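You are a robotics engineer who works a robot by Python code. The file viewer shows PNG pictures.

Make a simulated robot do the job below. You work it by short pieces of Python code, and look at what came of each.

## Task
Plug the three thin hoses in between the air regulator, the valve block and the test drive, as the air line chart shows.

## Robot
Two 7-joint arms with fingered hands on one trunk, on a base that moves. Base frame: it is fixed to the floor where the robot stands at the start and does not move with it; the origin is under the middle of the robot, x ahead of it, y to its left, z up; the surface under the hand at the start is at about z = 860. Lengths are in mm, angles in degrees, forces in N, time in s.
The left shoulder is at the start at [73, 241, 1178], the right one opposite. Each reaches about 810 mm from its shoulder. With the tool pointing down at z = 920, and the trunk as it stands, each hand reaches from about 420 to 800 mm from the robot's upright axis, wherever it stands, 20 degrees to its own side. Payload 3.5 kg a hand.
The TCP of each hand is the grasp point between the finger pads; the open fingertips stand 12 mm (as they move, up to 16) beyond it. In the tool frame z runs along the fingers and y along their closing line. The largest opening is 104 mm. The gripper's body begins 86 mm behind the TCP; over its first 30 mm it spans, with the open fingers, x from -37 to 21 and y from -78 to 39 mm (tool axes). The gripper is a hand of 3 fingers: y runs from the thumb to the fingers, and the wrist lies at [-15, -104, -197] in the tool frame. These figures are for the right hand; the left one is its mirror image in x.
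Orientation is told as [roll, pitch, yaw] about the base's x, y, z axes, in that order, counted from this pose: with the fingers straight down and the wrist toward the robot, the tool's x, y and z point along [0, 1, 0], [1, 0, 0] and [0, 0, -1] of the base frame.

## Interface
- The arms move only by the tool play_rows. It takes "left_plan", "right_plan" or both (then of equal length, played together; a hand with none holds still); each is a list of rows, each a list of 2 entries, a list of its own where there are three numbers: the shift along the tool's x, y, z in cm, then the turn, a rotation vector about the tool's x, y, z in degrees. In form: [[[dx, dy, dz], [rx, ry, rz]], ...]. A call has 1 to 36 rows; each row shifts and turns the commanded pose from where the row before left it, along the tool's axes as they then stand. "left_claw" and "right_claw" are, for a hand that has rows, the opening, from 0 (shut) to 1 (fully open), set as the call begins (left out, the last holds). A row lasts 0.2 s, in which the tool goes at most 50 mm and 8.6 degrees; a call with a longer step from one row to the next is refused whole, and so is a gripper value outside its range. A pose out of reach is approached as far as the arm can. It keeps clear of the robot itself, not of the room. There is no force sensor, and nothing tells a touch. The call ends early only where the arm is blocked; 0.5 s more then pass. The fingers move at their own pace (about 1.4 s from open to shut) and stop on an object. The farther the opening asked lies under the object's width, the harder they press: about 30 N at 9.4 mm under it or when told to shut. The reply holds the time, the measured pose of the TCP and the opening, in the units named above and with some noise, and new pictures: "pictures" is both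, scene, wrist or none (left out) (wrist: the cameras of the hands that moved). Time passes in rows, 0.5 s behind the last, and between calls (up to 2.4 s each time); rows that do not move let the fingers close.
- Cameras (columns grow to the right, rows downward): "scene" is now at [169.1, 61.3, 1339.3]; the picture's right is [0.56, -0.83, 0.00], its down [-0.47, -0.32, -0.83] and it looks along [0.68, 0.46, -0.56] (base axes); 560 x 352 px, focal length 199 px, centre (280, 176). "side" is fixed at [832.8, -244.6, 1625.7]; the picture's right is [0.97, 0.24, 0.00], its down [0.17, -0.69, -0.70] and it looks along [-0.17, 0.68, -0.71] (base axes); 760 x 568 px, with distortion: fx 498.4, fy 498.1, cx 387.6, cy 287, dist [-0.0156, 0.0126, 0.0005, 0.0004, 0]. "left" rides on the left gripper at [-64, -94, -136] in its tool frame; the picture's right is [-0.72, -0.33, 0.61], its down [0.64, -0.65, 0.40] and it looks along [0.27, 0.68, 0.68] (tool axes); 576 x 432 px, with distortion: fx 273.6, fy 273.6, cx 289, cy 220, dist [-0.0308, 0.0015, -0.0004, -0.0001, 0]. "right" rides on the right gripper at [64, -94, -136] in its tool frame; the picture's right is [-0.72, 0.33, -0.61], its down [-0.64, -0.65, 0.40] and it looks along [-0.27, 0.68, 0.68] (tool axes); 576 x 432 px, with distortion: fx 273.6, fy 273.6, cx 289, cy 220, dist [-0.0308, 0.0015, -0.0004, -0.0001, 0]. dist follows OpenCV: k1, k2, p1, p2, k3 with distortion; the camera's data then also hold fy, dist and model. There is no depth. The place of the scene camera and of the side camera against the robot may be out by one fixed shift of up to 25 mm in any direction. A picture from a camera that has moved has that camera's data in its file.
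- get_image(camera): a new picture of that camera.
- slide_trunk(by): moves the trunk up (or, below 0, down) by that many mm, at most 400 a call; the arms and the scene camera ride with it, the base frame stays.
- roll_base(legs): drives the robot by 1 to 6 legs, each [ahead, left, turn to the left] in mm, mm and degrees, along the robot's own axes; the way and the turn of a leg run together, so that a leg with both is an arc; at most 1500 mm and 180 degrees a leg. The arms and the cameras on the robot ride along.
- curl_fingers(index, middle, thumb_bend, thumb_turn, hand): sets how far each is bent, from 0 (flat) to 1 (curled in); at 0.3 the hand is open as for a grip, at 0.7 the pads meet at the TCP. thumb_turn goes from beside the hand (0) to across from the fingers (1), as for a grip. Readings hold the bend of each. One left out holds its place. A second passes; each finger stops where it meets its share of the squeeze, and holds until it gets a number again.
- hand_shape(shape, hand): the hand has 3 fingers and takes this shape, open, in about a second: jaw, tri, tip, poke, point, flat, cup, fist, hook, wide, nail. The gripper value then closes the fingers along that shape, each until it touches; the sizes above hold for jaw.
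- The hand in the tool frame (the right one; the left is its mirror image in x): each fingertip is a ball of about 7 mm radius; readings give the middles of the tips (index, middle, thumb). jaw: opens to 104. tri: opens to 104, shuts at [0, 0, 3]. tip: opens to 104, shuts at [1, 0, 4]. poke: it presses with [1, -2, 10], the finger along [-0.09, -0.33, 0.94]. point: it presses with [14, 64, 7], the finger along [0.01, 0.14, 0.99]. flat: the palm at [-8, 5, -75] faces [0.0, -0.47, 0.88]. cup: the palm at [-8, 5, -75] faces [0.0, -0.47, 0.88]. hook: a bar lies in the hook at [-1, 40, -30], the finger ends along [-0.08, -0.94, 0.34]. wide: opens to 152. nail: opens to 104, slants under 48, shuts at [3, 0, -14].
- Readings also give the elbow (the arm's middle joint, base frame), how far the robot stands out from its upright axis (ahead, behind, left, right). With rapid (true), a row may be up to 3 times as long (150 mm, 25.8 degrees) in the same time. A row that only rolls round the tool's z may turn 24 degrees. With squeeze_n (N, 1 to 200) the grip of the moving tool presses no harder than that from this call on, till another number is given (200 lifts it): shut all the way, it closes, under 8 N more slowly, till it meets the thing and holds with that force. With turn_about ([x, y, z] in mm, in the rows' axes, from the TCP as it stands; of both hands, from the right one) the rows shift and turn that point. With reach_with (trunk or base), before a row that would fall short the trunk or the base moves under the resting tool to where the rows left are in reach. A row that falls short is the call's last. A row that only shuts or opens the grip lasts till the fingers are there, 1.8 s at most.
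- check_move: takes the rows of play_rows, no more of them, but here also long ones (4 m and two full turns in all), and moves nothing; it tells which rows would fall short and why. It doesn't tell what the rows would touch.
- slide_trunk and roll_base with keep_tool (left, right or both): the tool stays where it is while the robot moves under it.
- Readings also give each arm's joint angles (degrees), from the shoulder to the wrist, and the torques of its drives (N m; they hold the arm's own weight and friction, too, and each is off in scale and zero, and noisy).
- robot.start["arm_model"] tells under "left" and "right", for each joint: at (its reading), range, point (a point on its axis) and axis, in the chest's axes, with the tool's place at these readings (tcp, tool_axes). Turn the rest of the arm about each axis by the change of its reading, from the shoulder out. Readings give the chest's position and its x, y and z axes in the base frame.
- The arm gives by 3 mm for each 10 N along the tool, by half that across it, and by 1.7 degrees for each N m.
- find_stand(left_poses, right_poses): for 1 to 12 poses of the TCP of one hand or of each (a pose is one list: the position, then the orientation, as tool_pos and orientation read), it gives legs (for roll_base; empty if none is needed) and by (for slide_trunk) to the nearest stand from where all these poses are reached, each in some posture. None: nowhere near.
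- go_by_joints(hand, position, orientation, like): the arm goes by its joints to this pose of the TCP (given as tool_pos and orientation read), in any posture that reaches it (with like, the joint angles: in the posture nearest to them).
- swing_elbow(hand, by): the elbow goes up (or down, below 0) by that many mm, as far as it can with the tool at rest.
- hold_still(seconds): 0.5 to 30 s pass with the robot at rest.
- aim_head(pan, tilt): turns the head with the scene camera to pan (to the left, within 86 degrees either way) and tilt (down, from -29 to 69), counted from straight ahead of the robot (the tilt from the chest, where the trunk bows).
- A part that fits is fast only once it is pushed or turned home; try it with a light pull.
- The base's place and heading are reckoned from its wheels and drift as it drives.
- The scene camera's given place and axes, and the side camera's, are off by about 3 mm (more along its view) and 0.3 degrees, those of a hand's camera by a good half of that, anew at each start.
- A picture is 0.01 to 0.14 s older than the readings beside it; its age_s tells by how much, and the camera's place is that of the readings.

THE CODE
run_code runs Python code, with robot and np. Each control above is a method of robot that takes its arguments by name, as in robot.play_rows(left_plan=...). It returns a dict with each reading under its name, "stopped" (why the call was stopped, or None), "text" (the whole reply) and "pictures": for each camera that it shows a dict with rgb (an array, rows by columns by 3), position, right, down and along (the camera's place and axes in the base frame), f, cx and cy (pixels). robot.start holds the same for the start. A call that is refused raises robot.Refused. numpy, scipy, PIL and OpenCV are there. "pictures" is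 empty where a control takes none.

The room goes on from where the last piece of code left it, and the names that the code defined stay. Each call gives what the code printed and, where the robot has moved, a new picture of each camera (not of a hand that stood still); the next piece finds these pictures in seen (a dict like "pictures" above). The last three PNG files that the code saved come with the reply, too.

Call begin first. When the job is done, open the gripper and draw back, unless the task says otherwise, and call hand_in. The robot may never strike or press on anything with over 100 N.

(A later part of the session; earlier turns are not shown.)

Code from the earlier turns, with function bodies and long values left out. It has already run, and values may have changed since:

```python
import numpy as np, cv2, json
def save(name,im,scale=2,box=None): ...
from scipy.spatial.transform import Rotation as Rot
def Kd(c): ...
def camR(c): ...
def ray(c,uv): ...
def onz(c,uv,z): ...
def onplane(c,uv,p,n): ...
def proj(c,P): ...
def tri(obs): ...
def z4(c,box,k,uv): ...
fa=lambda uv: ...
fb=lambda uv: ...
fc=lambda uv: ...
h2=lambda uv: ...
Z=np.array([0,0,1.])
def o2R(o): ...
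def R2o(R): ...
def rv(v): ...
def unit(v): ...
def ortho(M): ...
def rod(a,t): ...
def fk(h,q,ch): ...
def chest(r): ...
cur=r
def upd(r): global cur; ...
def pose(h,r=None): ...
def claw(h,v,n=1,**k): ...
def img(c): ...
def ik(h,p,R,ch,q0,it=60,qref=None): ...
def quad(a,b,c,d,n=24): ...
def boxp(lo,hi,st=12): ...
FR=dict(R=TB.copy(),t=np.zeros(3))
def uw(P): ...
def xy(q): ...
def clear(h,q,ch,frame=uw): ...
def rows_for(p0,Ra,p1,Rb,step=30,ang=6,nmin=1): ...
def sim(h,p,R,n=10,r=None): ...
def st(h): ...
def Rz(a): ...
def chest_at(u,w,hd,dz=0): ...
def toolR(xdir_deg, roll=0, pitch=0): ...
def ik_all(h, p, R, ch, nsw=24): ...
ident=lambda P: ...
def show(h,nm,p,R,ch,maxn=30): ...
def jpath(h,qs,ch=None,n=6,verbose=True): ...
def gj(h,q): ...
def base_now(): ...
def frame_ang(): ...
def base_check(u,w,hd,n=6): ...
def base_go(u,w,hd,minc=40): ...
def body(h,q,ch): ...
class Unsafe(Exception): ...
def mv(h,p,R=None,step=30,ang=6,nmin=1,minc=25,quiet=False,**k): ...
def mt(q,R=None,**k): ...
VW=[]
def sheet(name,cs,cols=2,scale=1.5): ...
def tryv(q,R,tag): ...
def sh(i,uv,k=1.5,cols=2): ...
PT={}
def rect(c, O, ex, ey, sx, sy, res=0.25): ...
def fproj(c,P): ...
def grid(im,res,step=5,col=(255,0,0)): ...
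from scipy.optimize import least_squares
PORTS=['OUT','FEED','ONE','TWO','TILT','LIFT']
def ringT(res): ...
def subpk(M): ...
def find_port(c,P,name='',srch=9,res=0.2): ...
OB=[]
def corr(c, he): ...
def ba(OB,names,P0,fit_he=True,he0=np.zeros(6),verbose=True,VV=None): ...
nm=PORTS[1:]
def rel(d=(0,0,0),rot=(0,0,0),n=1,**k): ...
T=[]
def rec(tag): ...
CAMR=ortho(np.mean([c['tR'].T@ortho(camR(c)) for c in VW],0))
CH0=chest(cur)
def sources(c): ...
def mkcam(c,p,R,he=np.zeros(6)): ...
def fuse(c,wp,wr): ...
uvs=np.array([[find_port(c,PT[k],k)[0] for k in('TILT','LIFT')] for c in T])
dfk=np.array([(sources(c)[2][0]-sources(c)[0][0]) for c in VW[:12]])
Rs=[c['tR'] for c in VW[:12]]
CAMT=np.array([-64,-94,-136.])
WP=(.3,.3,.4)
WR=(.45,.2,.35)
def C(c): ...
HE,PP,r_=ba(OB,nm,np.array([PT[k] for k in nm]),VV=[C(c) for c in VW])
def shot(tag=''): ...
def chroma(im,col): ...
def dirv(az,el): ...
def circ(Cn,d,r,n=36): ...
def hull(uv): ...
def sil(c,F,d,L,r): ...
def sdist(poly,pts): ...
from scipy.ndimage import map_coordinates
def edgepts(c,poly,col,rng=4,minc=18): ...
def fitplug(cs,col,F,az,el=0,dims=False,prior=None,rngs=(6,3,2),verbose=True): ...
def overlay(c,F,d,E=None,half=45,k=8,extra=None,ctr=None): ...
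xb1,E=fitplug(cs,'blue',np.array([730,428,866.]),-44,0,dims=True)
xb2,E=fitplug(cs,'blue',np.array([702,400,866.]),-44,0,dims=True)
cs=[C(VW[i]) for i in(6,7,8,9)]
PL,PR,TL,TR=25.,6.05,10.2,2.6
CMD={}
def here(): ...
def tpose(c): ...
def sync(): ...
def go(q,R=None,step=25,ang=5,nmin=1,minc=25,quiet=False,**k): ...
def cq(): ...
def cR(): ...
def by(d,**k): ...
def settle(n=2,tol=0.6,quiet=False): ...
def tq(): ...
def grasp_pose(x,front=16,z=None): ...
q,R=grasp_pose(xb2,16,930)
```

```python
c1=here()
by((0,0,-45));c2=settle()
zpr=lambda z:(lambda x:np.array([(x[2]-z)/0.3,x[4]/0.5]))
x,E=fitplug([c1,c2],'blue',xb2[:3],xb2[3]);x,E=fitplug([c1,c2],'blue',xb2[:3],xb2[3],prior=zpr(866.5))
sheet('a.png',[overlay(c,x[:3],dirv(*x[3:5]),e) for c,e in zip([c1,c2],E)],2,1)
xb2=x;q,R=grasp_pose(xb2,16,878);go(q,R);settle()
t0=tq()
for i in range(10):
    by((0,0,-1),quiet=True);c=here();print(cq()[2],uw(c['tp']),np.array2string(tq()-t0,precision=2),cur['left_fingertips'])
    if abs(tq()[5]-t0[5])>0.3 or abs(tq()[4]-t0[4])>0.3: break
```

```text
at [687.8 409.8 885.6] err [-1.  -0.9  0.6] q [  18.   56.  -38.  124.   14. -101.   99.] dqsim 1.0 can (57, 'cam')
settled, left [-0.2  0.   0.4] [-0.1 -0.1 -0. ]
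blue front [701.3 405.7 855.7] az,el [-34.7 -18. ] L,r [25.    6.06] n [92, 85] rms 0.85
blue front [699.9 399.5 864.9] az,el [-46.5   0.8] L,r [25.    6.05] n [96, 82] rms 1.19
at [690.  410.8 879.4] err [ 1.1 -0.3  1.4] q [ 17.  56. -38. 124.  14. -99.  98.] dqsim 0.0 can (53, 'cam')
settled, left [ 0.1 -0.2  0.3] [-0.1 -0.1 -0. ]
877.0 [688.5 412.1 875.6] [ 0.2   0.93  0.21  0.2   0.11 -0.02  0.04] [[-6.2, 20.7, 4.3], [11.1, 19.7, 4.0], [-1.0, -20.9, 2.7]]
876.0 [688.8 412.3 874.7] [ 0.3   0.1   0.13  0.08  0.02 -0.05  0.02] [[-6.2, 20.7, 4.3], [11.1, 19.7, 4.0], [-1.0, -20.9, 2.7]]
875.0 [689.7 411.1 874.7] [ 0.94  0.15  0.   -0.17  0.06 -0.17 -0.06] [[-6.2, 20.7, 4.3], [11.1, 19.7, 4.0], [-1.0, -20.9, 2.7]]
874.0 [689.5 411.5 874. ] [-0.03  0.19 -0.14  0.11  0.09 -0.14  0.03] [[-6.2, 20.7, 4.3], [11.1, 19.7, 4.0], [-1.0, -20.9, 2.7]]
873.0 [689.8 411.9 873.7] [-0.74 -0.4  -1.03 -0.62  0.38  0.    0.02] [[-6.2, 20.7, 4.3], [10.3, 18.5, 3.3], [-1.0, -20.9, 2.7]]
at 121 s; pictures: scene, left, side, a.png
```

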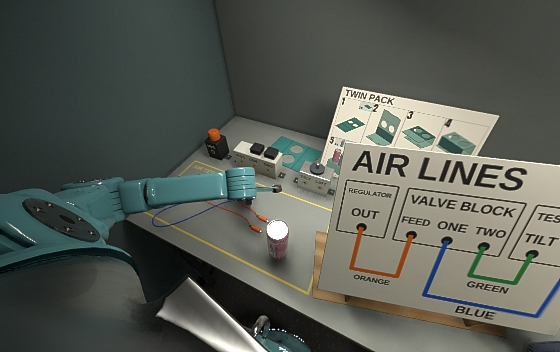

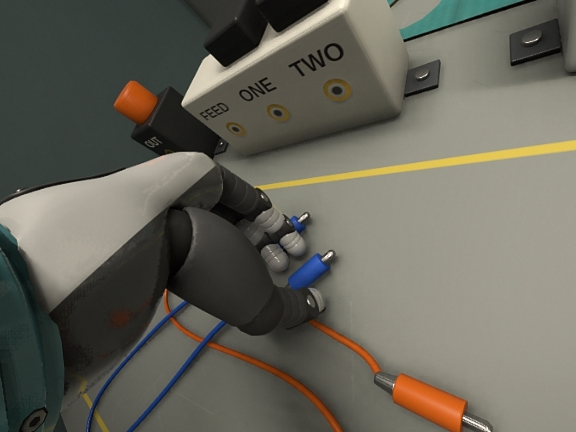

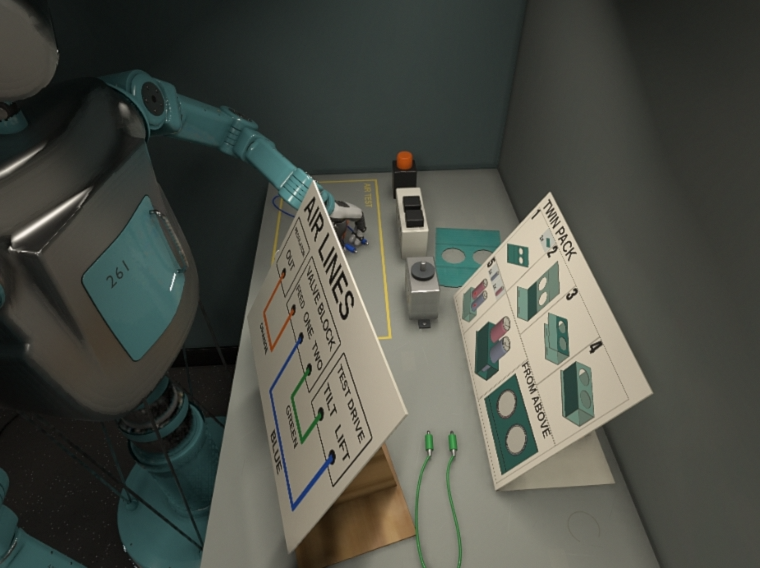

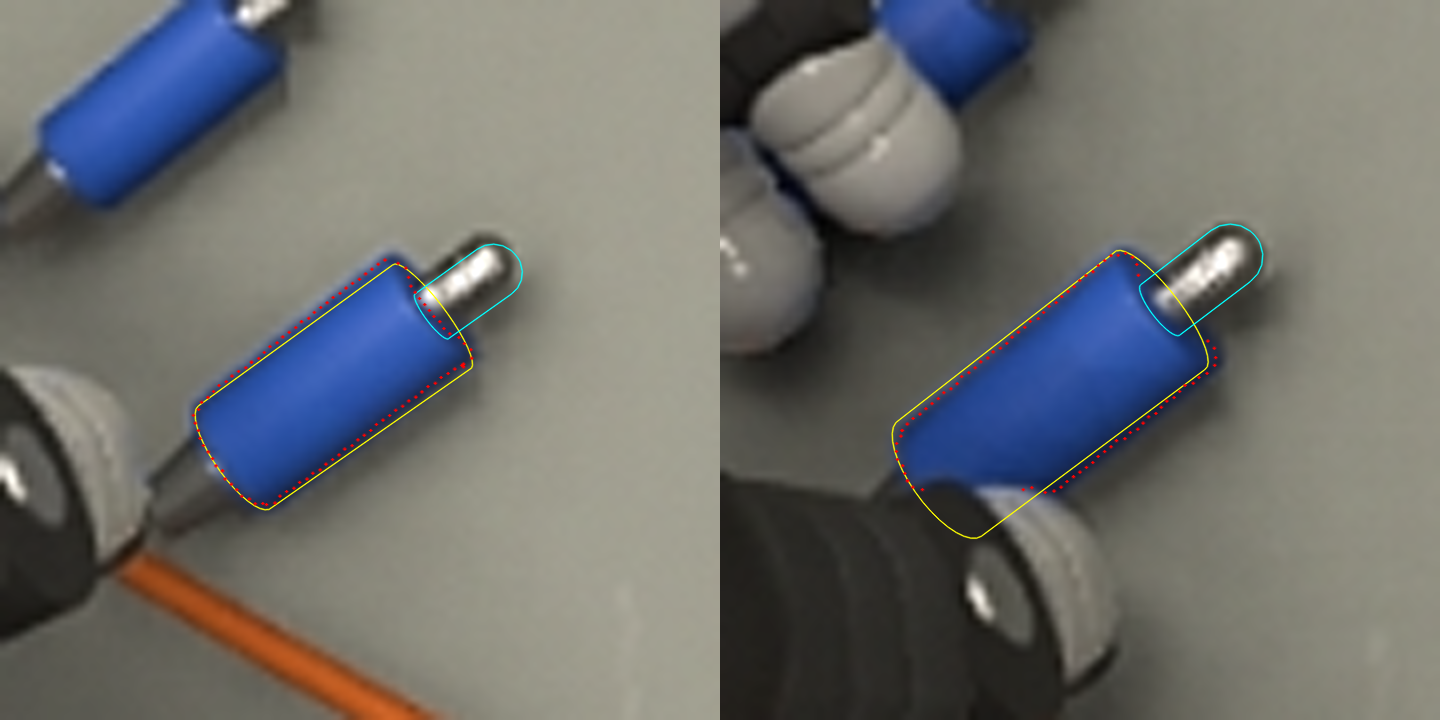

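```python
by((0,0,0.7),quiet=True)
ca=here()
r=claw('left',0.0,n=6,squeeze_n=15);cb=here();print(r['left_gripper_width'],r['left_fingertips'],r['left_bend'],uw(cb['tp']),tq()-t0)
by((0,0,15),step=5);cc=here();print(cur['left_gripper_width'],cur['left_fingertips'],cur['left_bend'])
def crop(c,box=(235,205,365,335),k=5): return cv2.resize(c['rgb'][box[1]:box[3],box[0]:box[2]],None,fx=k,fy=k,interpolation=cv2.INTER_CUBIC)
sheet('a.png',[crop(c) for c in(ca,cb,cc)],3,1)
```

```text
6.0 [[-6.6, 7.9, 4.0], [11.9, 8.2, 3.7], [0.7, -12.2, 2.3]] [0.69, 0.7, 0.66, 1.0] [689.5 411.3 873.7] [ 0.3  0.7 -0.2 -0.1  0.2 -0.1 -0. ]
at [689.2 411.3 889.3] err [0.3 0.3 0.6] q [  18.   57.  -37.  125.   15. -100.   98.] dqsim 0.0 can (58, 'cam')
5.0 [[-5.3, 3.7, 3.2], [10.9, 4.5, 2.9], [0.7, -3.8, -0.9]] [0.71, 0.71, 0.67, 1.0]
at 125 s; pictures: scene, left, side, a.png
```

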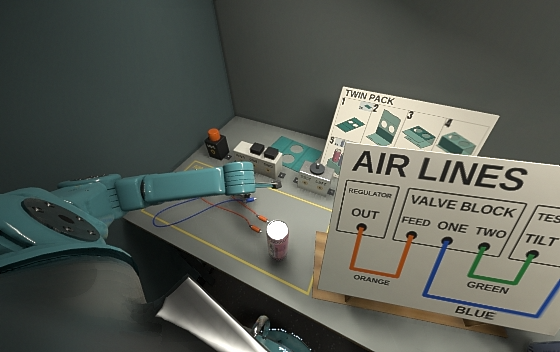

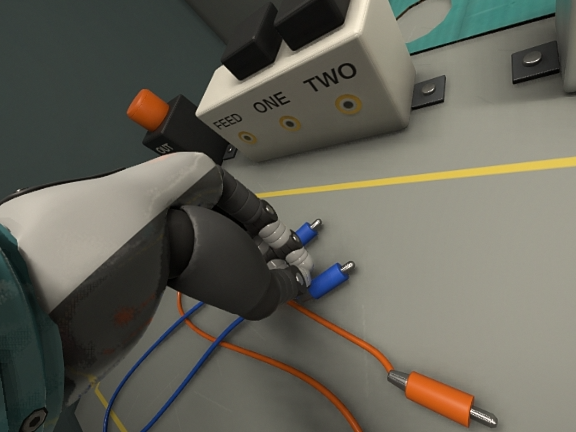

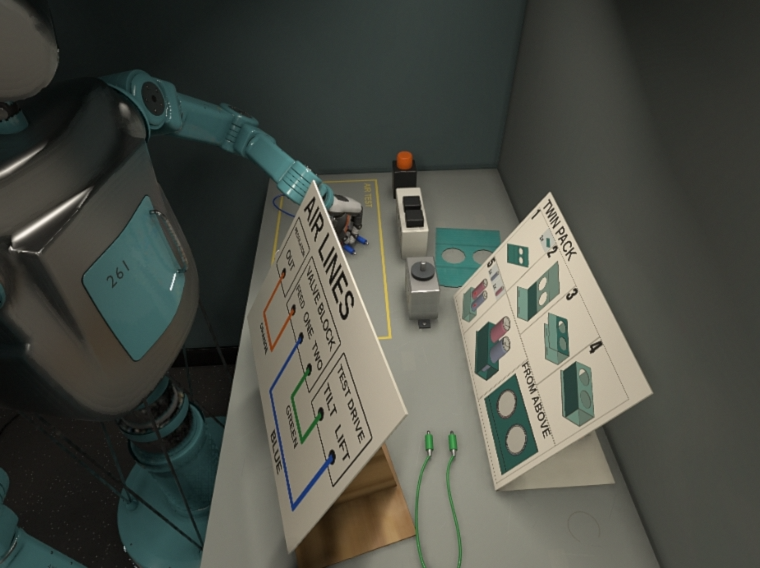

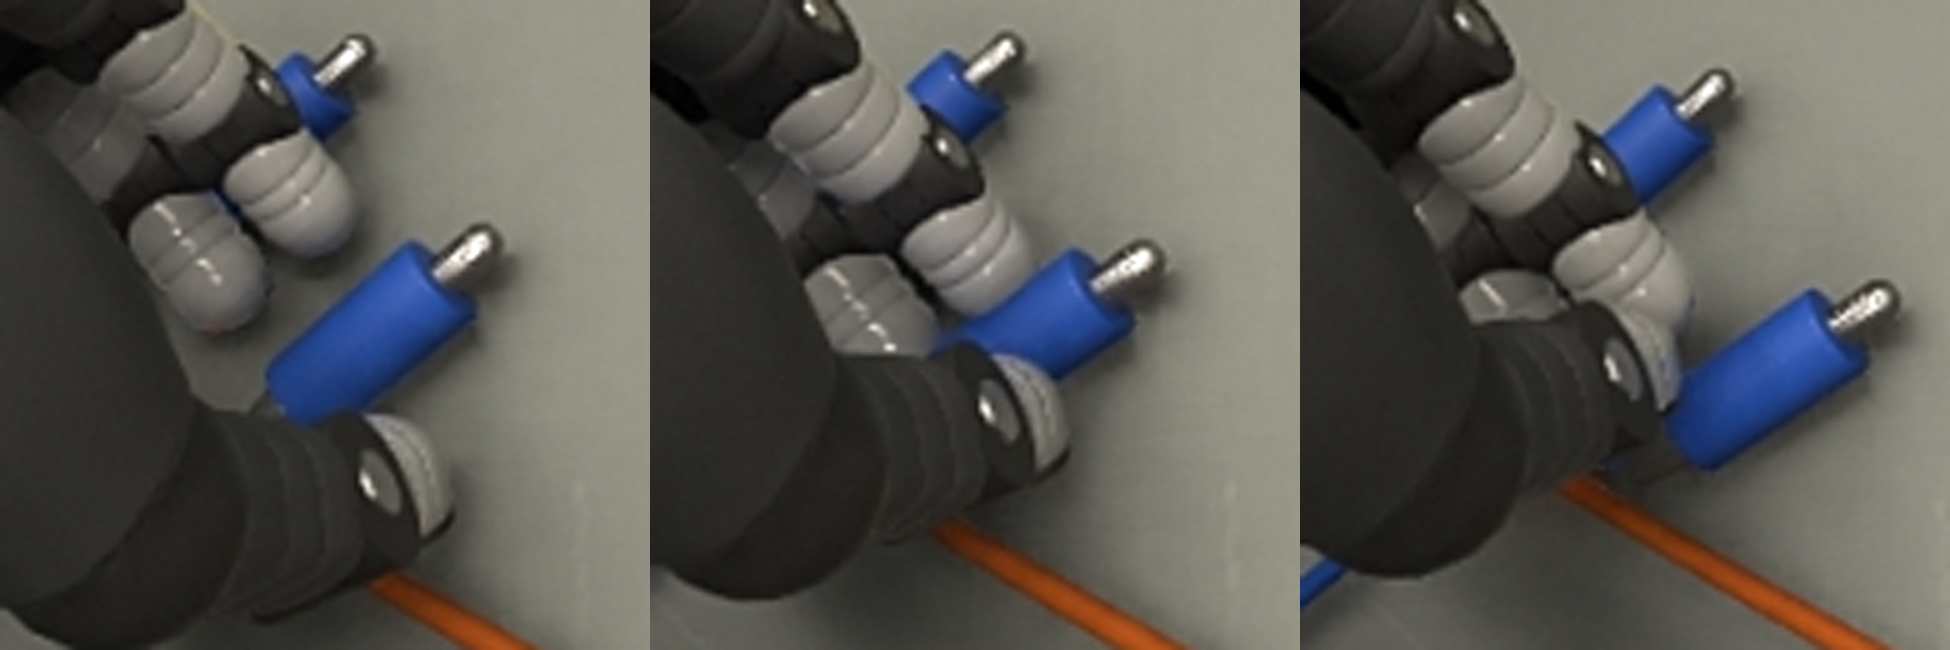

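```python
by((0,0,45));upd(robot.hand_shape(shape='nail',hand='left'))
r=claw('left',0.22,squeeze_n=15);print(r['left_gripper_width'],r['left_fingertips'],r['left_bend'])
c1=here()
# refine the hand-eye fit with all views so far
def collect(i0=0):
    out=[]
    for i in range(i0,len(VW)):
        c=C(VW[i])
        if i>0 and np.linalg.norm(VW[i]['tp']-VW[i-1]['tp'])<4: continue
        for k in PORTS:
            f=find_port(c,PT[k],k,srch=5)
            if f and f[1]>0.8 and unit(PT[k]-uw(c['position']))[0]>0.35: out.append((i,k,f[0]))
    return out
PT.update(PP);PT['OUT']=np.array([809,635,899.7])
OB=collect();print(len(OB),[(i,k) for i,k,_ in OB if k=='OUT'])
OB=[o for o in OB if o[1]!='OUT' and not 13<o[0]<23]
HE,PP,r_=ba(OB,nm,np.array([PT[k] for k in nm]),VV=[mkcam(c,*fuse(c,WP,WR)) for c in VW])
print([(i,k,e.round(1).tolist()) for (i,k,uv),e in zip(OB,r_) if np.abs(e).max()>0.7])
c1=C(VW[-1]);cc=C(VW[-2])
x,E=fitplug([c1],'blue',xb2[:3],xb2[3],prior=zpr(866.5))
sheet('a.png',[overlay(c1,x[:3],dirv(*x[3:5]),E[0],65,5),crop(c1)],2,1)
```

```text
at [689.1 412.8 932.7] err [ 0.3  1.8 -1. ] q [  21.   58.  -33.  130.   21. -106.   96.] dqsim 1.0 wall (81, 'upper')
21.9 [[-3.3, 16.1, -15.2], [9.8, -4.2, -47.9], [-1.9, -17.3, -16.1]] [0.73, 0.94, 0.5, 1.0]
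74 []
rms 0.39 he [-0.34 -1.56  2.71  0.14  0.21  0.08] [0.28 0.23 0.77 0.05 0.06 0.04]
FEED [810.  504.6 898.9] [0.23 0.22 0.69]
ONE [809.8 449.5 899. ] [0.19 0.17 0.68]
TWO [809.7 394.6 898.6] [0.21 0.19 0.74]
TILT [809.7 255.2 898.3] [0.55 0.33 0.98]
LIFT [810.  202.7 897.8] [0.58 0.49 0.95]
[(1, 'TILT', [0.8, -0.2]), (1, 'LIFT', [0.9, -0.3]), (12, 'LIFT', [-0.2, 0.9]), (13, 'TILT', [-0.8, 0.2]), (13, 'LIFT', [-0.9, 0.3]), (30, 'FEED', [0.7, -0.5]), (30, 'ONE', [0.8, -0.7]), (30, 'TWO', [1.0, -0.7])]
blue front [698.1 392.7 866.3] az,el [-50.3   0. ] L,r [25.    6.05] n [93] rms 0.57
at 129 s; pictures: scene, left, side, a.png
```

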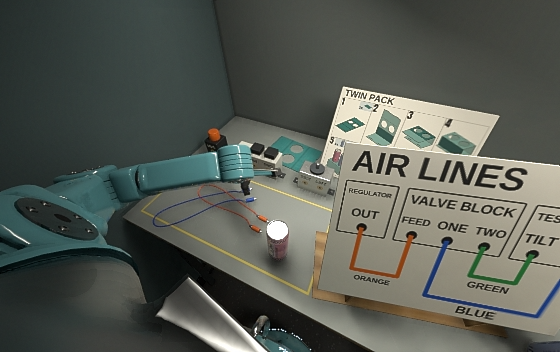

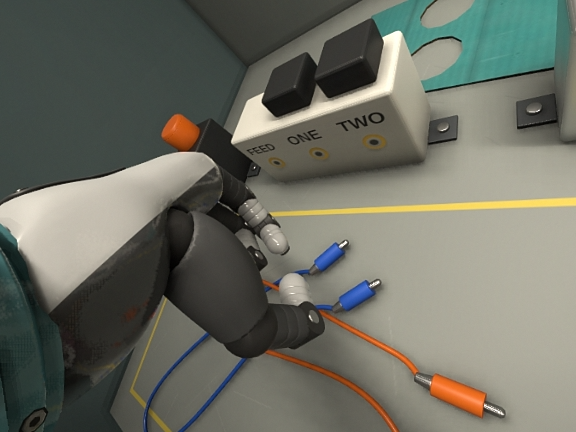

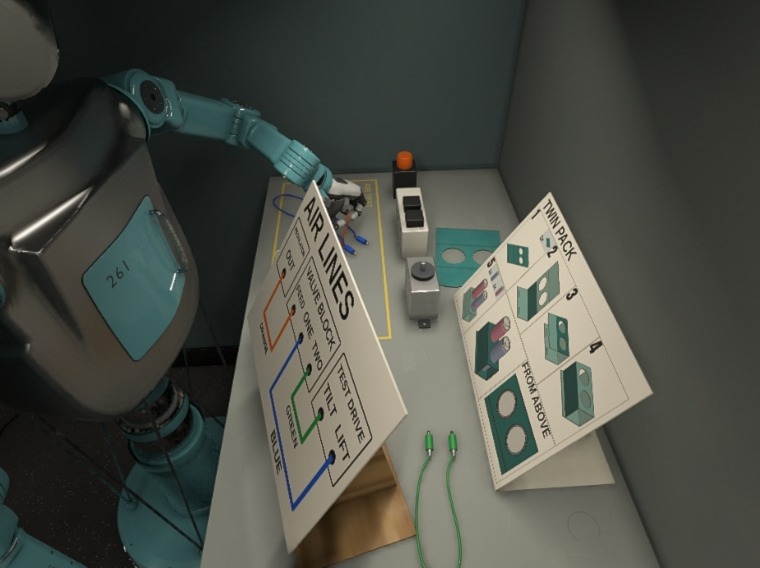

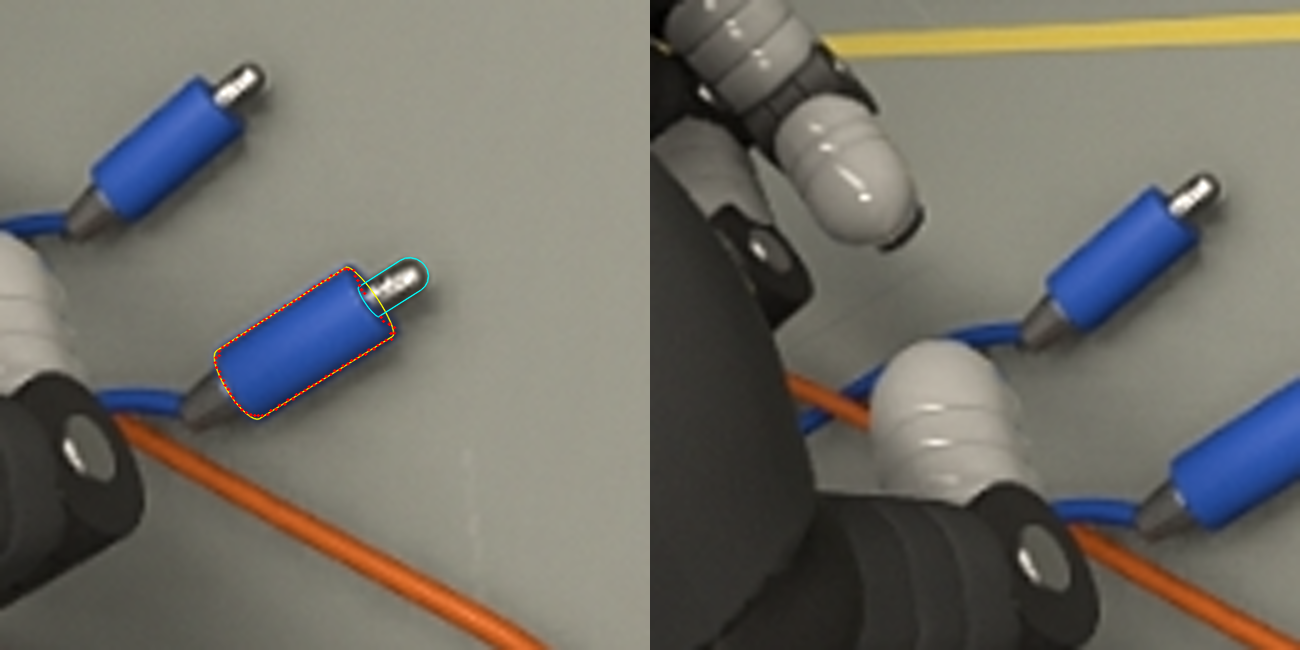

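```python
xb2=x
def touchdown(zmin,step=0.8,verbose=True):
    upd(robot.hold_still(seconds=0.5));t0=tq();f0=np.array(cur['left_fingertips'])
    while cq()[2]>zmin:
        by((0,0,-step),quiet=True);c=here();dt=tq()-t0;ch_=np.abs(np.array(cur['left_fingertips'])-f0).max(1)
        if verbose: print(round(cq()[2],1),uw(c['tp']),np.array2string(dt,precision=2),ch_)
        if np.hypot(dt[4],dt[5])>0.33 or ch_.max()>0.5: break
    return c
q,R=grasp_pose(xb2,16.5,866);go([q[0],q[1],890],R);go(q,R);c2=settle()
x,E=fitplug([c2],'blue',xb2[:3],xb2[3],prior=zpr(866.0))
by((0,0,-6),quiet=True)
c3=touchdown(851)
sheet('a.png',[crop(c2),crop(c3)],2,1)
```

```text
at [687.5 406.1 889.6] err [-0.   0.7 -0.4] q [ 18.  58. -37. 126.  16. -98.  96.] dqsim 1.0 can (51, 'cam')
at [688.3 406.5 865. ] err [ 0.7  1.1 -1. ] q [ 16.  56. -39. 123.  12. -94.  96.] dqsim 0.0 can (40, 'cam')
settled, left [ 0.  -0.  -0.3] [ 0.3 -0.1  0.3]
blue front [697.8 392.6 866.3] az,el [-50.   -0.1] L,r [25.    6.05] n [81] rms 0.5
859.2 [686.9 405.2 859.3] [-0.72 -0.95 -0.11 -0.11 -0.16  0.08  0.04] [0. 0. 0.]
858.4 [686.9 405.2 859.2] [-0.34 -0.86  0.21  0.07 -0.05 -0.01  0.02] [0. 0. 0.]
857.6 [687.  405.6 858.2] [-0.61 -0.76 -0.01 -0.15 -0.15  0.06  0.06] [0. 0. 0.]
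856.8 [687.6 405.4 856.7] [-0.65 -0.9  -0.06 -0.29 -0.07  0.06  0.02] [0. 0. 0.]
856.0 [688.4 405.6 856.1] [ 0.08 -0.78  0.1  -0.28 -0.11  0.09 -0.03] [0. 0. 0.]
855.2 [688.  405.5 855.1] [-0.76 -0.96 -0.12 -0.27 -0.13  0.04  0.05] [0. 0. 0.]
854.4 [688.2 405.6 854.3] [-0.76 -0.89 -0.16 -0.31 -0.12  0.03  0.01] [0. 0. 0.]
853.6 [688.2 405.2 854.1] [-0.51 -0.5   0.09  0.   -0.04 -0.02 -0.01] [0. 0. 0.]
852.8 [687.9 405.6 853.3] [-0.39 -0.88 -0.08 -0.56  0.14  0.1  -0.04] [0. 0. 0.]
852.0 [687.8 405.6 853.3] [-0.91 -0.36 -0.24 -0.2   0.2   0.22 -0.01] [1.4 0.  0. ]
at 137 s; pictures: scene, left, side, a.png
```

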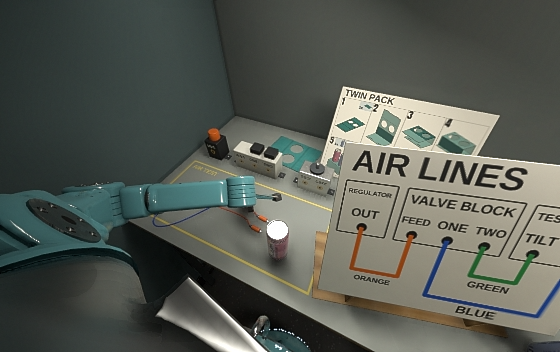

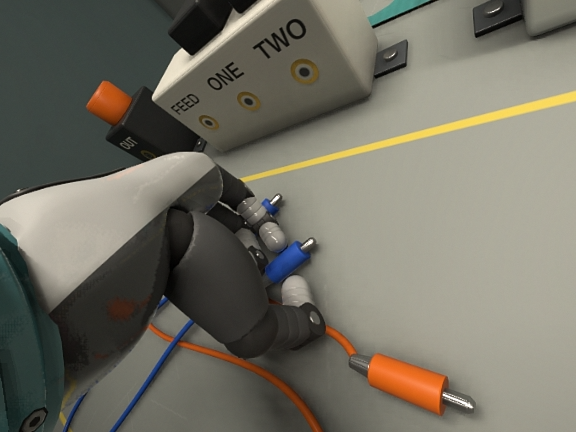

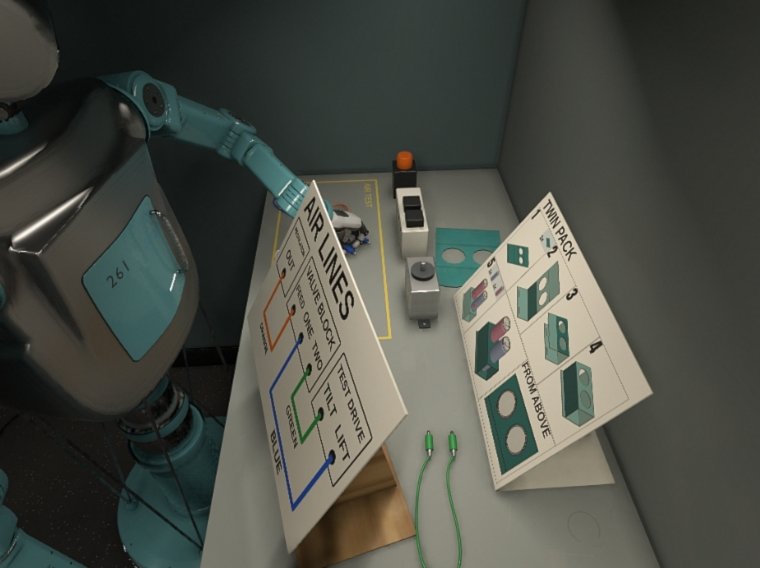

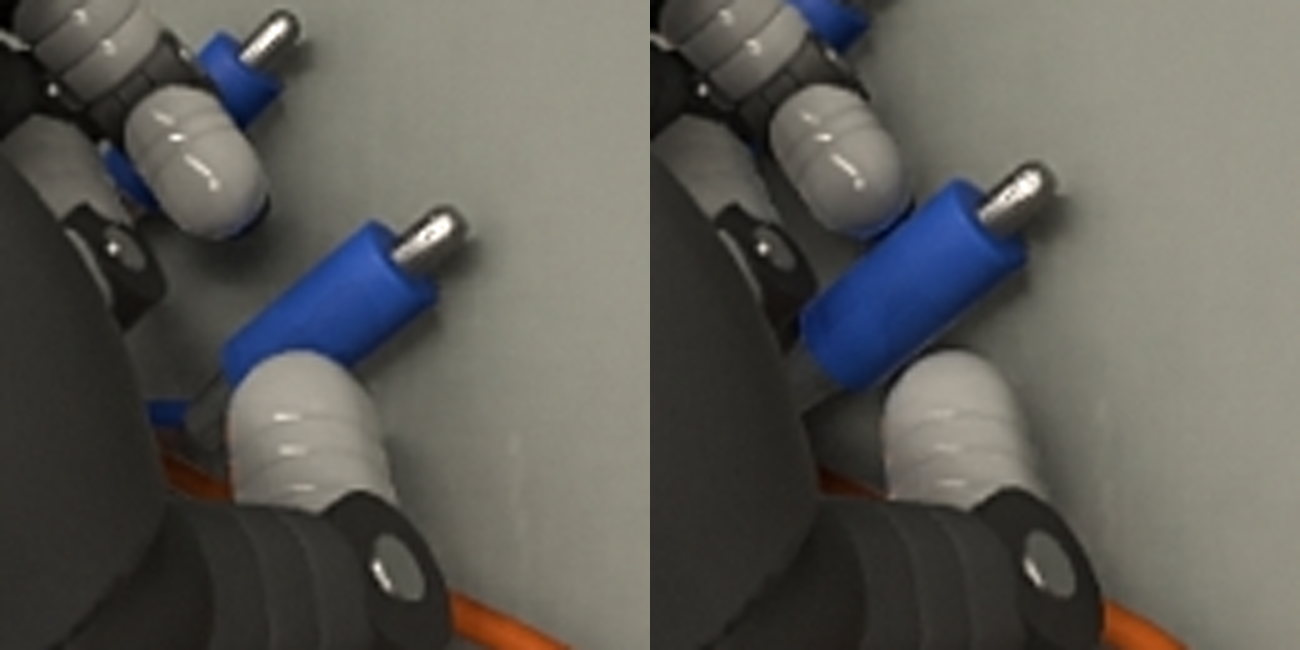

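```python
def hs(): print('w',cur['left_gripper_width'],cur['left_fingertips'],cur['left_bend'])
r=claw('left',0.0,n=1,squeeze_n=6);upd(robot.hold_still(seconds=0.5));cb=here();hs()
by((0,0,16),step=8);cc=here();hs()
sheet('a.png',[crop(c) for c in(c3,cb,cc)],3,1)
```

```text
w 8.4 [[-3.8, 10.5, -14.1], [8.6, -4.6, -48.7], [-2.9, -14.1, -14.9]] [0.75, 0.94, 0.5, 1.0]
at [687.6 405.7 868. ] err [ 0.1  0.2 -0. ] q [ 16.  56. -39. 123.  12. -95.  97.] dqsim 1.0 can (39, 'cam')
w 7.7 [[-2.7, 9.4, -14.2], [8.2, -3.8, -57.6], [-3.5, -13.4, -15.7]] [0.75, 0.99, 0.5, 1.0]
at 140 s; pictures: scene, left, side, a.png
```

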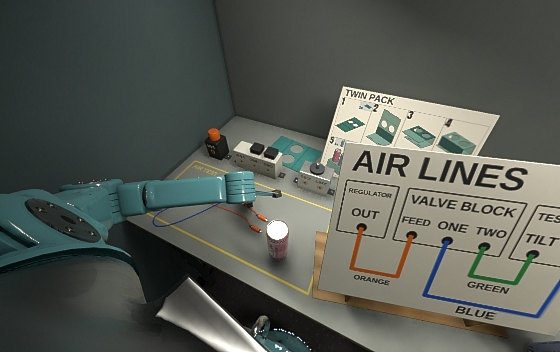

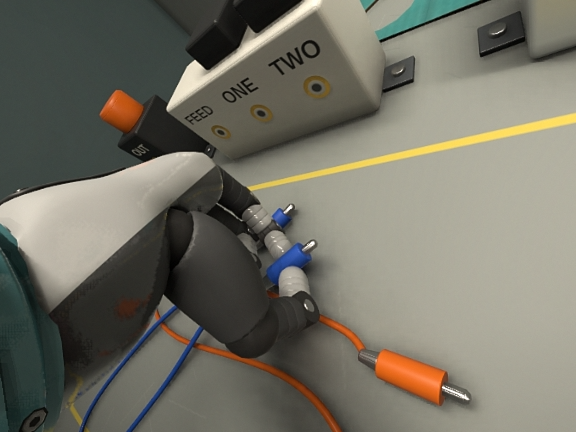

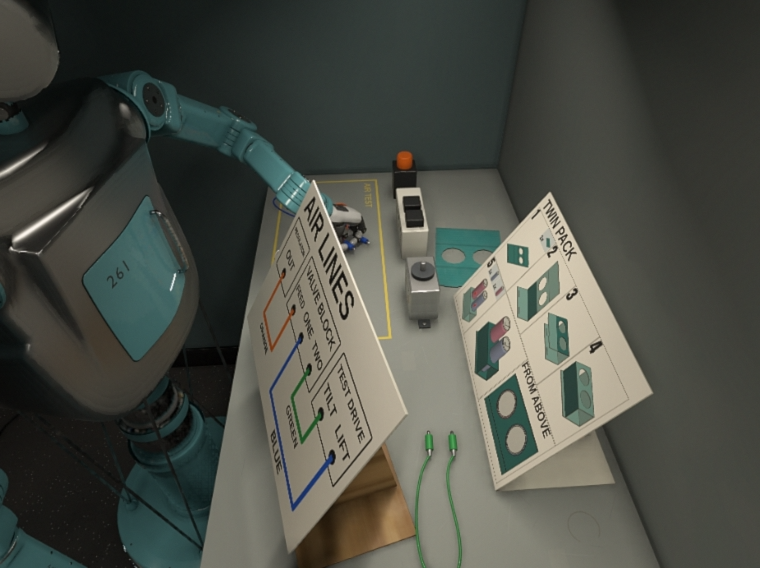

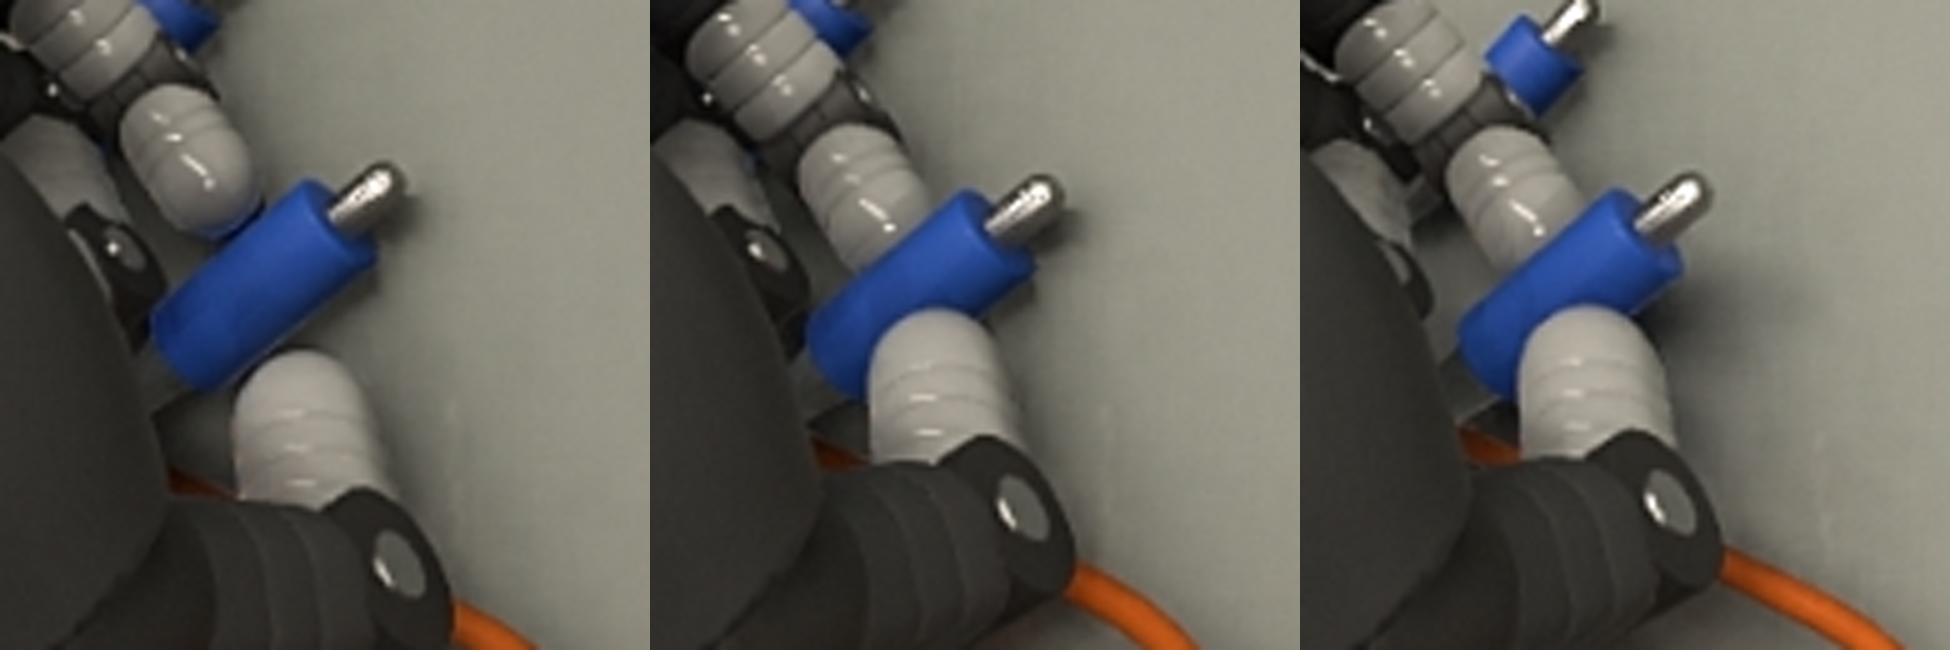

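```python
def toolcam(c):
    # camera expressed so that 'table frame' = tool frame turned upright (u=-x, w=+y, z=-z)
    return mkcam(c,xy(np.zeros(3)),FR['R']@toolR(180),HE)
IH=np.array([16.5,-1.5,13.,0,0,PL,PR])
def inhand(c,col,x0=None,zp=None,verbose=True):
    tc=toolcam(c);tips=c['tips'];ym=(tips[0,1]+tips[2,1])/2;zm=-(tips[0,2]+tips[2,2])/2;xm=-(tips[0,0]+tips[2,0])/2
    x0=IH if x0 is None else x0
    def pr(x):
        d=dirv(x[3],x[4]);G=x[:3]-d*(x[0]-xm)/d[0]
        return np.array([(G[1]-ym)/0.1,(G[2]-(zm-2))/0.25,x[3]/1.0,x[4]/1.0])
    x,E=fitplug([tc],col,x0[:3],x0[3],x0[4],prior=pr,verbose=False)
    d=dirv(x[3],x[4])
    if verbose: print('in hand: front',x[:3],'az,el',x[3:5],'tip',x[:3]+TL*d,'fingers mid',np.array([xm,ym,zm]),'n',len(E[0]))
    return x,overlay(tc,x[:3],d,E[0],40,8)
ims=[]
x,im=inhand(cc,'blue');ims.append(im)
for f in(14,25):
    claw('left',0.0,n=3,squeeze_n=f);c=here();hs();x,im=inhand(c,'blue');ims.append(im)
sheet('a.png',ims,3,1)
```

```text
in hand: front [17.1 -2.  13.7] az,el [-0.2  0.2] tip [27.3 -2.  13.7] fingers mid [ 3.1 -2.  14.9] n 91
w 6.8 [[-4.6, 9.3, -14.2], [9.6, -2.3, -59.0], [-2.4, -12.1, -17.0]] [0.75, 1.0, 0.5, 1.0]
in hand: front [17.5 -2.6 12.6] az,el [-4.1 -2.2] tip [27.6 -3.3 12.2] fingers mid [ 3.5 -1.4 15.6] n 90
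w 5.3 [[-4.0, 8.2, -13.4], [9.6, -2.3, -59.0], [-1.9, -11.4, -16.8]] [0.75, 1.0, 0.5, 1.0]
in hand: front [16.2 -2.6 12.4] az,el [-3.7 -2.5] tip [26.4 -3.2 12. ] fingers mid [ 3.  -1.6 15.1] n 89
at 141 s; pictures: scene, side, a.png
```

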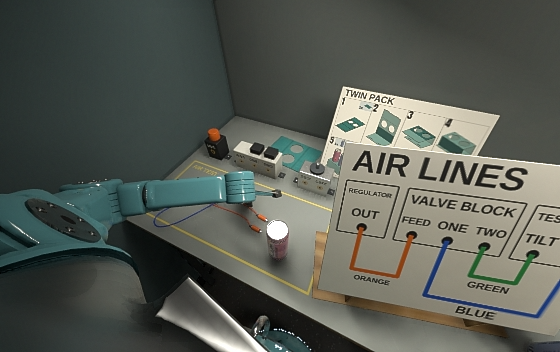

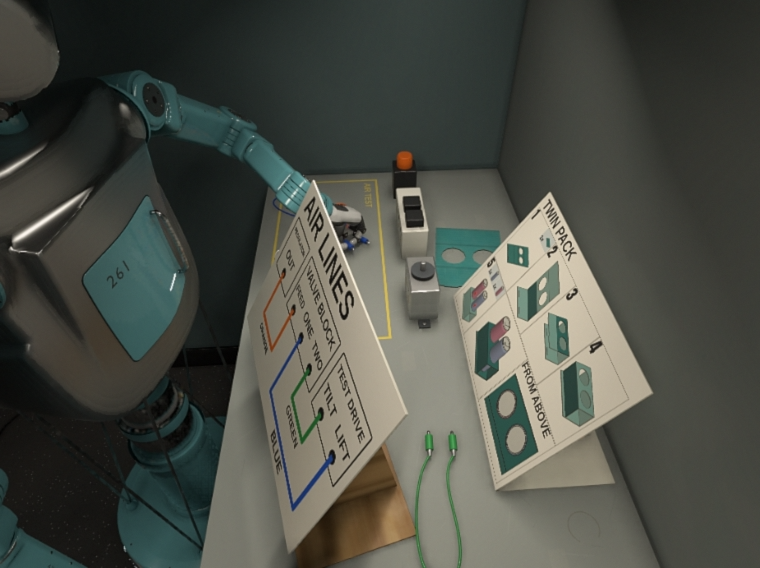

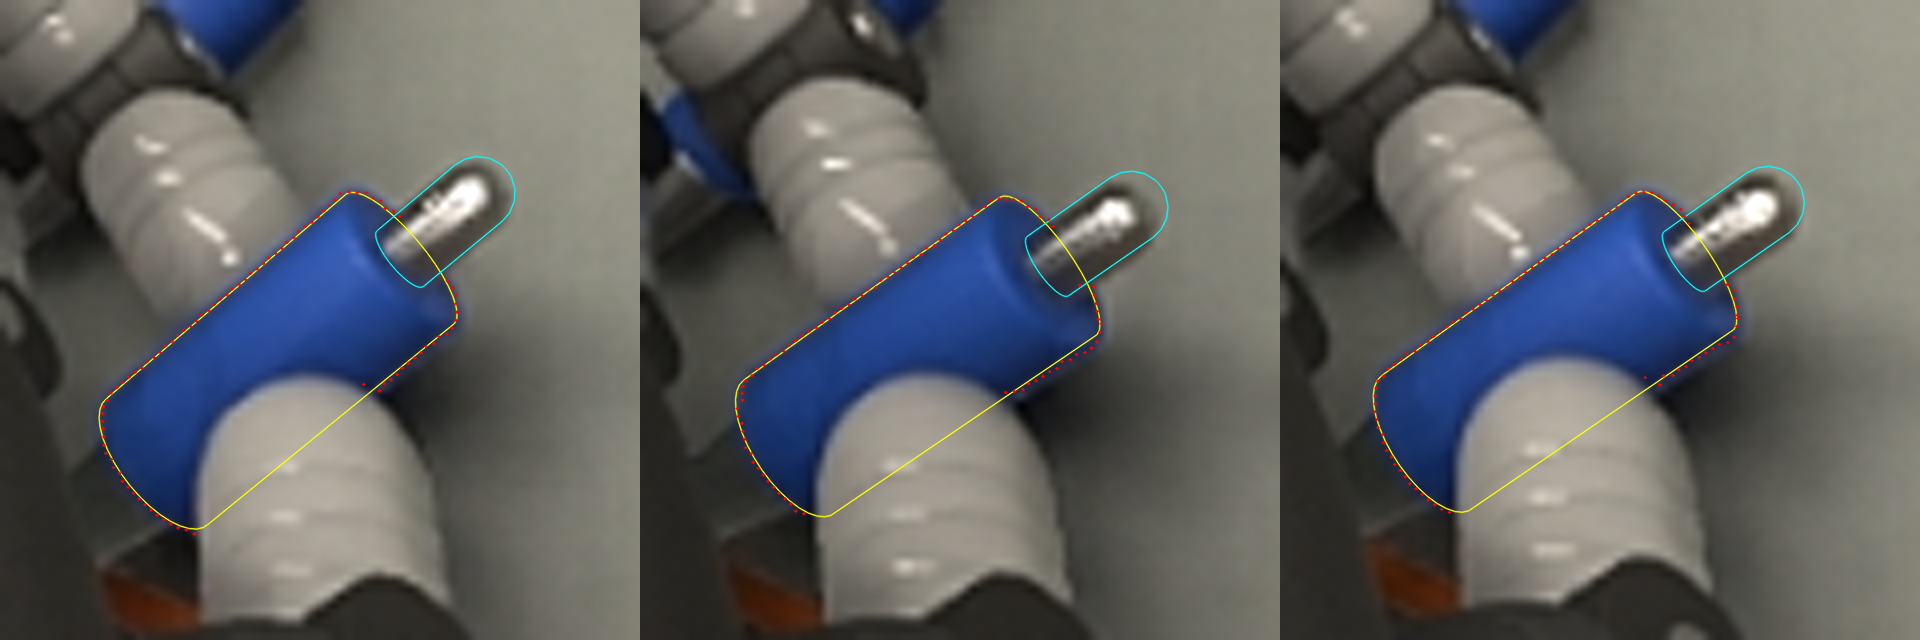

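```python
claw('left',0.0,n=1,squeeze_n=15)
r=upd(robot.slide_trunk(by=70));sync();st('left');hs();print(cur['chest position'])
for q,a in[((600,400,915),105),((550,385,900),90),((550,385,856),90),((545,400,856),100)]:
    print(q,a,sim('left',xy(q),FR['R']@toolR(a)))
```

```text
left uwz [688.2 406.5 938.6] o [ 0.1 -0.1 57.6] q [  2.8  36.3 -16.  120.6  -0.7 -97.2  73.4] w 4.8 elb [ 380.   520.  1081.9]
    {'chart': (125, 'cam'), 'poster': (275, 'fing'), 'can': (87, 'cam'), 'can2': (570, 'cam'), 'wall': (145, 'upper'), 'table': (127, 'hand')}
w 4.8 [[-3.5, 7.7, -12.1], [8.9, -1.7, -58.9], [-3.9, -13.9, -15.1]] [0.75, 1.0, 0.5, 1.0]
[211.4, 193.4, 1332.1]
(600, 400, 915) 105 (array([-23.3,  50.4, -12.7, 133.9,   0.9, -74.1,  70. ]), np.float64(0.0), {'chart': (121, 'cam'), 'poster': (280, 'fing'), 'can': (49, 'cam'), 'can2': (570, 'cam'), 'wall': (74, 'upper'), 'table': (103, 'hand')})
(550, 385, 900) 90 (array([-35.8,  56.8, -13.7, 136.7,  -5.1, -60.1,  68.9]), np.float64(0.0), {'chart': (119, 'cam'), 'poster': (283, 'fing'), 'can': (46, 'cam'), 'can2': (569, 'cam'), 'wall': (50, 'upper'), 'table': (88, 'hand')})
(550, 385, 856) 90 (array([-31.9,  53. , -19.8, 127.8,  -9.9, -54.5,  69.9]), np.float64(0.0), {'chart': (121, 'cam'), 'poster': (281, 'fing'), 'can': (22, 'cam'), 'can2': (568, 'cam'), 'wall': (64, 'upper'), 'table': (44, 'hand')})
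(545, 400, 856) 100 (array([-33.9,  50. , -17.7, 128.5, -12.7, -60.2,  76.2]), np.float64(0.0), {'chart': (123, 'cam'), 'poster': (282, 'fing'), 'can': (21, 'cam'), 'can2': (569, 'cam'), 'wall': (71, 'upper'), 'table': (44, 'hand')})
at 143 s; pictures: scene, right, left, side
```

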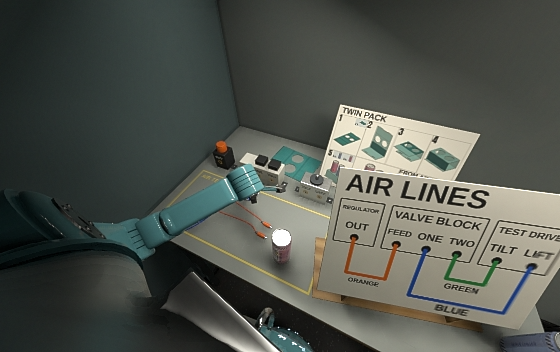

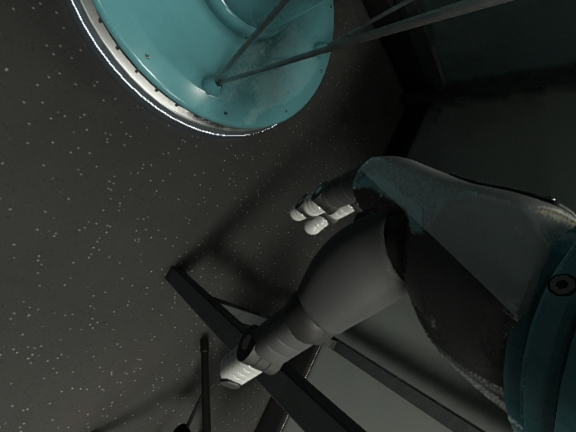

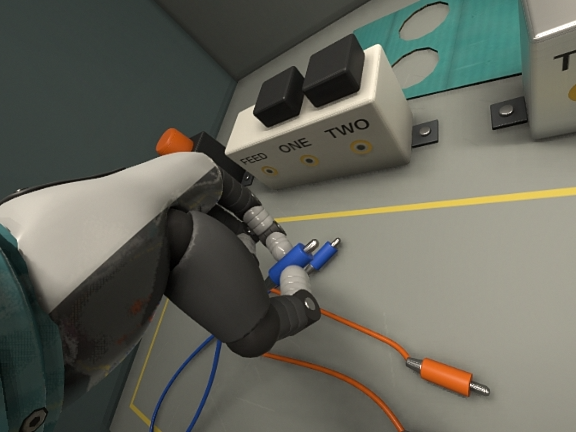

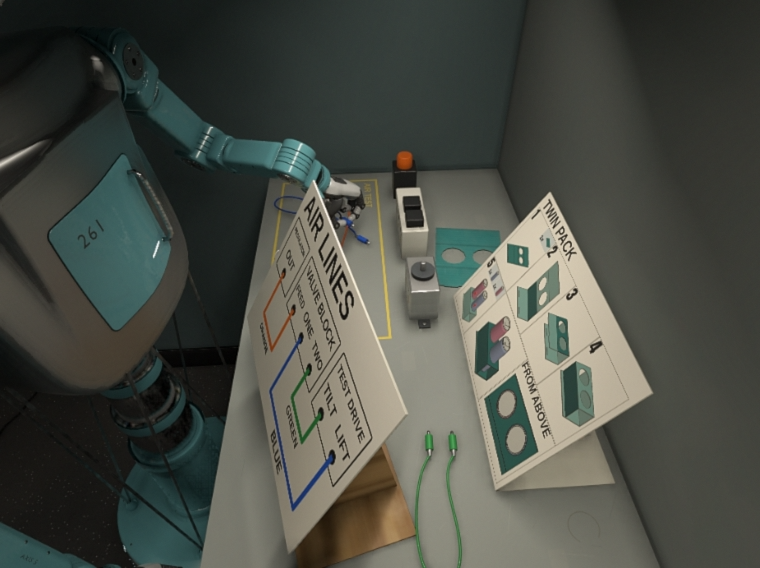

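```python
print(uw(onz(seen['scene'],(281.5,237),976)))
c=C(VW[8]);ims=[]
def cyl(q,r,z0,z1): 
    a=circ(np.array([q[0],q[1],z0]),Z,r,48);b=circ(np.array([q[0],q[1],z1]),Z,r,48);return [np.vstack([a,a[:1]]),np.vstack([b,b[:1]])]
def draw(c,polys,k=2,col=(255,255,0)):
    im=cv2.resize(c['rgb'],None,fx=k,fy=k,interpolation=cv2.INTER_CUBIC)
    for P in polys:
        uv=fproj(c,xy(np.array(P,float)));cv2.polylines(im,[np.round(((uv.clip(-3000,3000)+.5)*k-.5)*16).astype(np.int32)],False,col,1,cv2.LINE_AA,4)
    return im
CAN=(552,252)
sheet('a.png',[draw(C(VW[i]),cyl(CAN,26,861,976),1.5) for i in(7,8)],2,1)
save('b.png',draw(seen['scene'],cyl(CAN,26,861,976),3),1,(400,400,1200,950))
```

```text
[571.  249.5 976. ]
at 143 s; pictures: a.png, b.png
```

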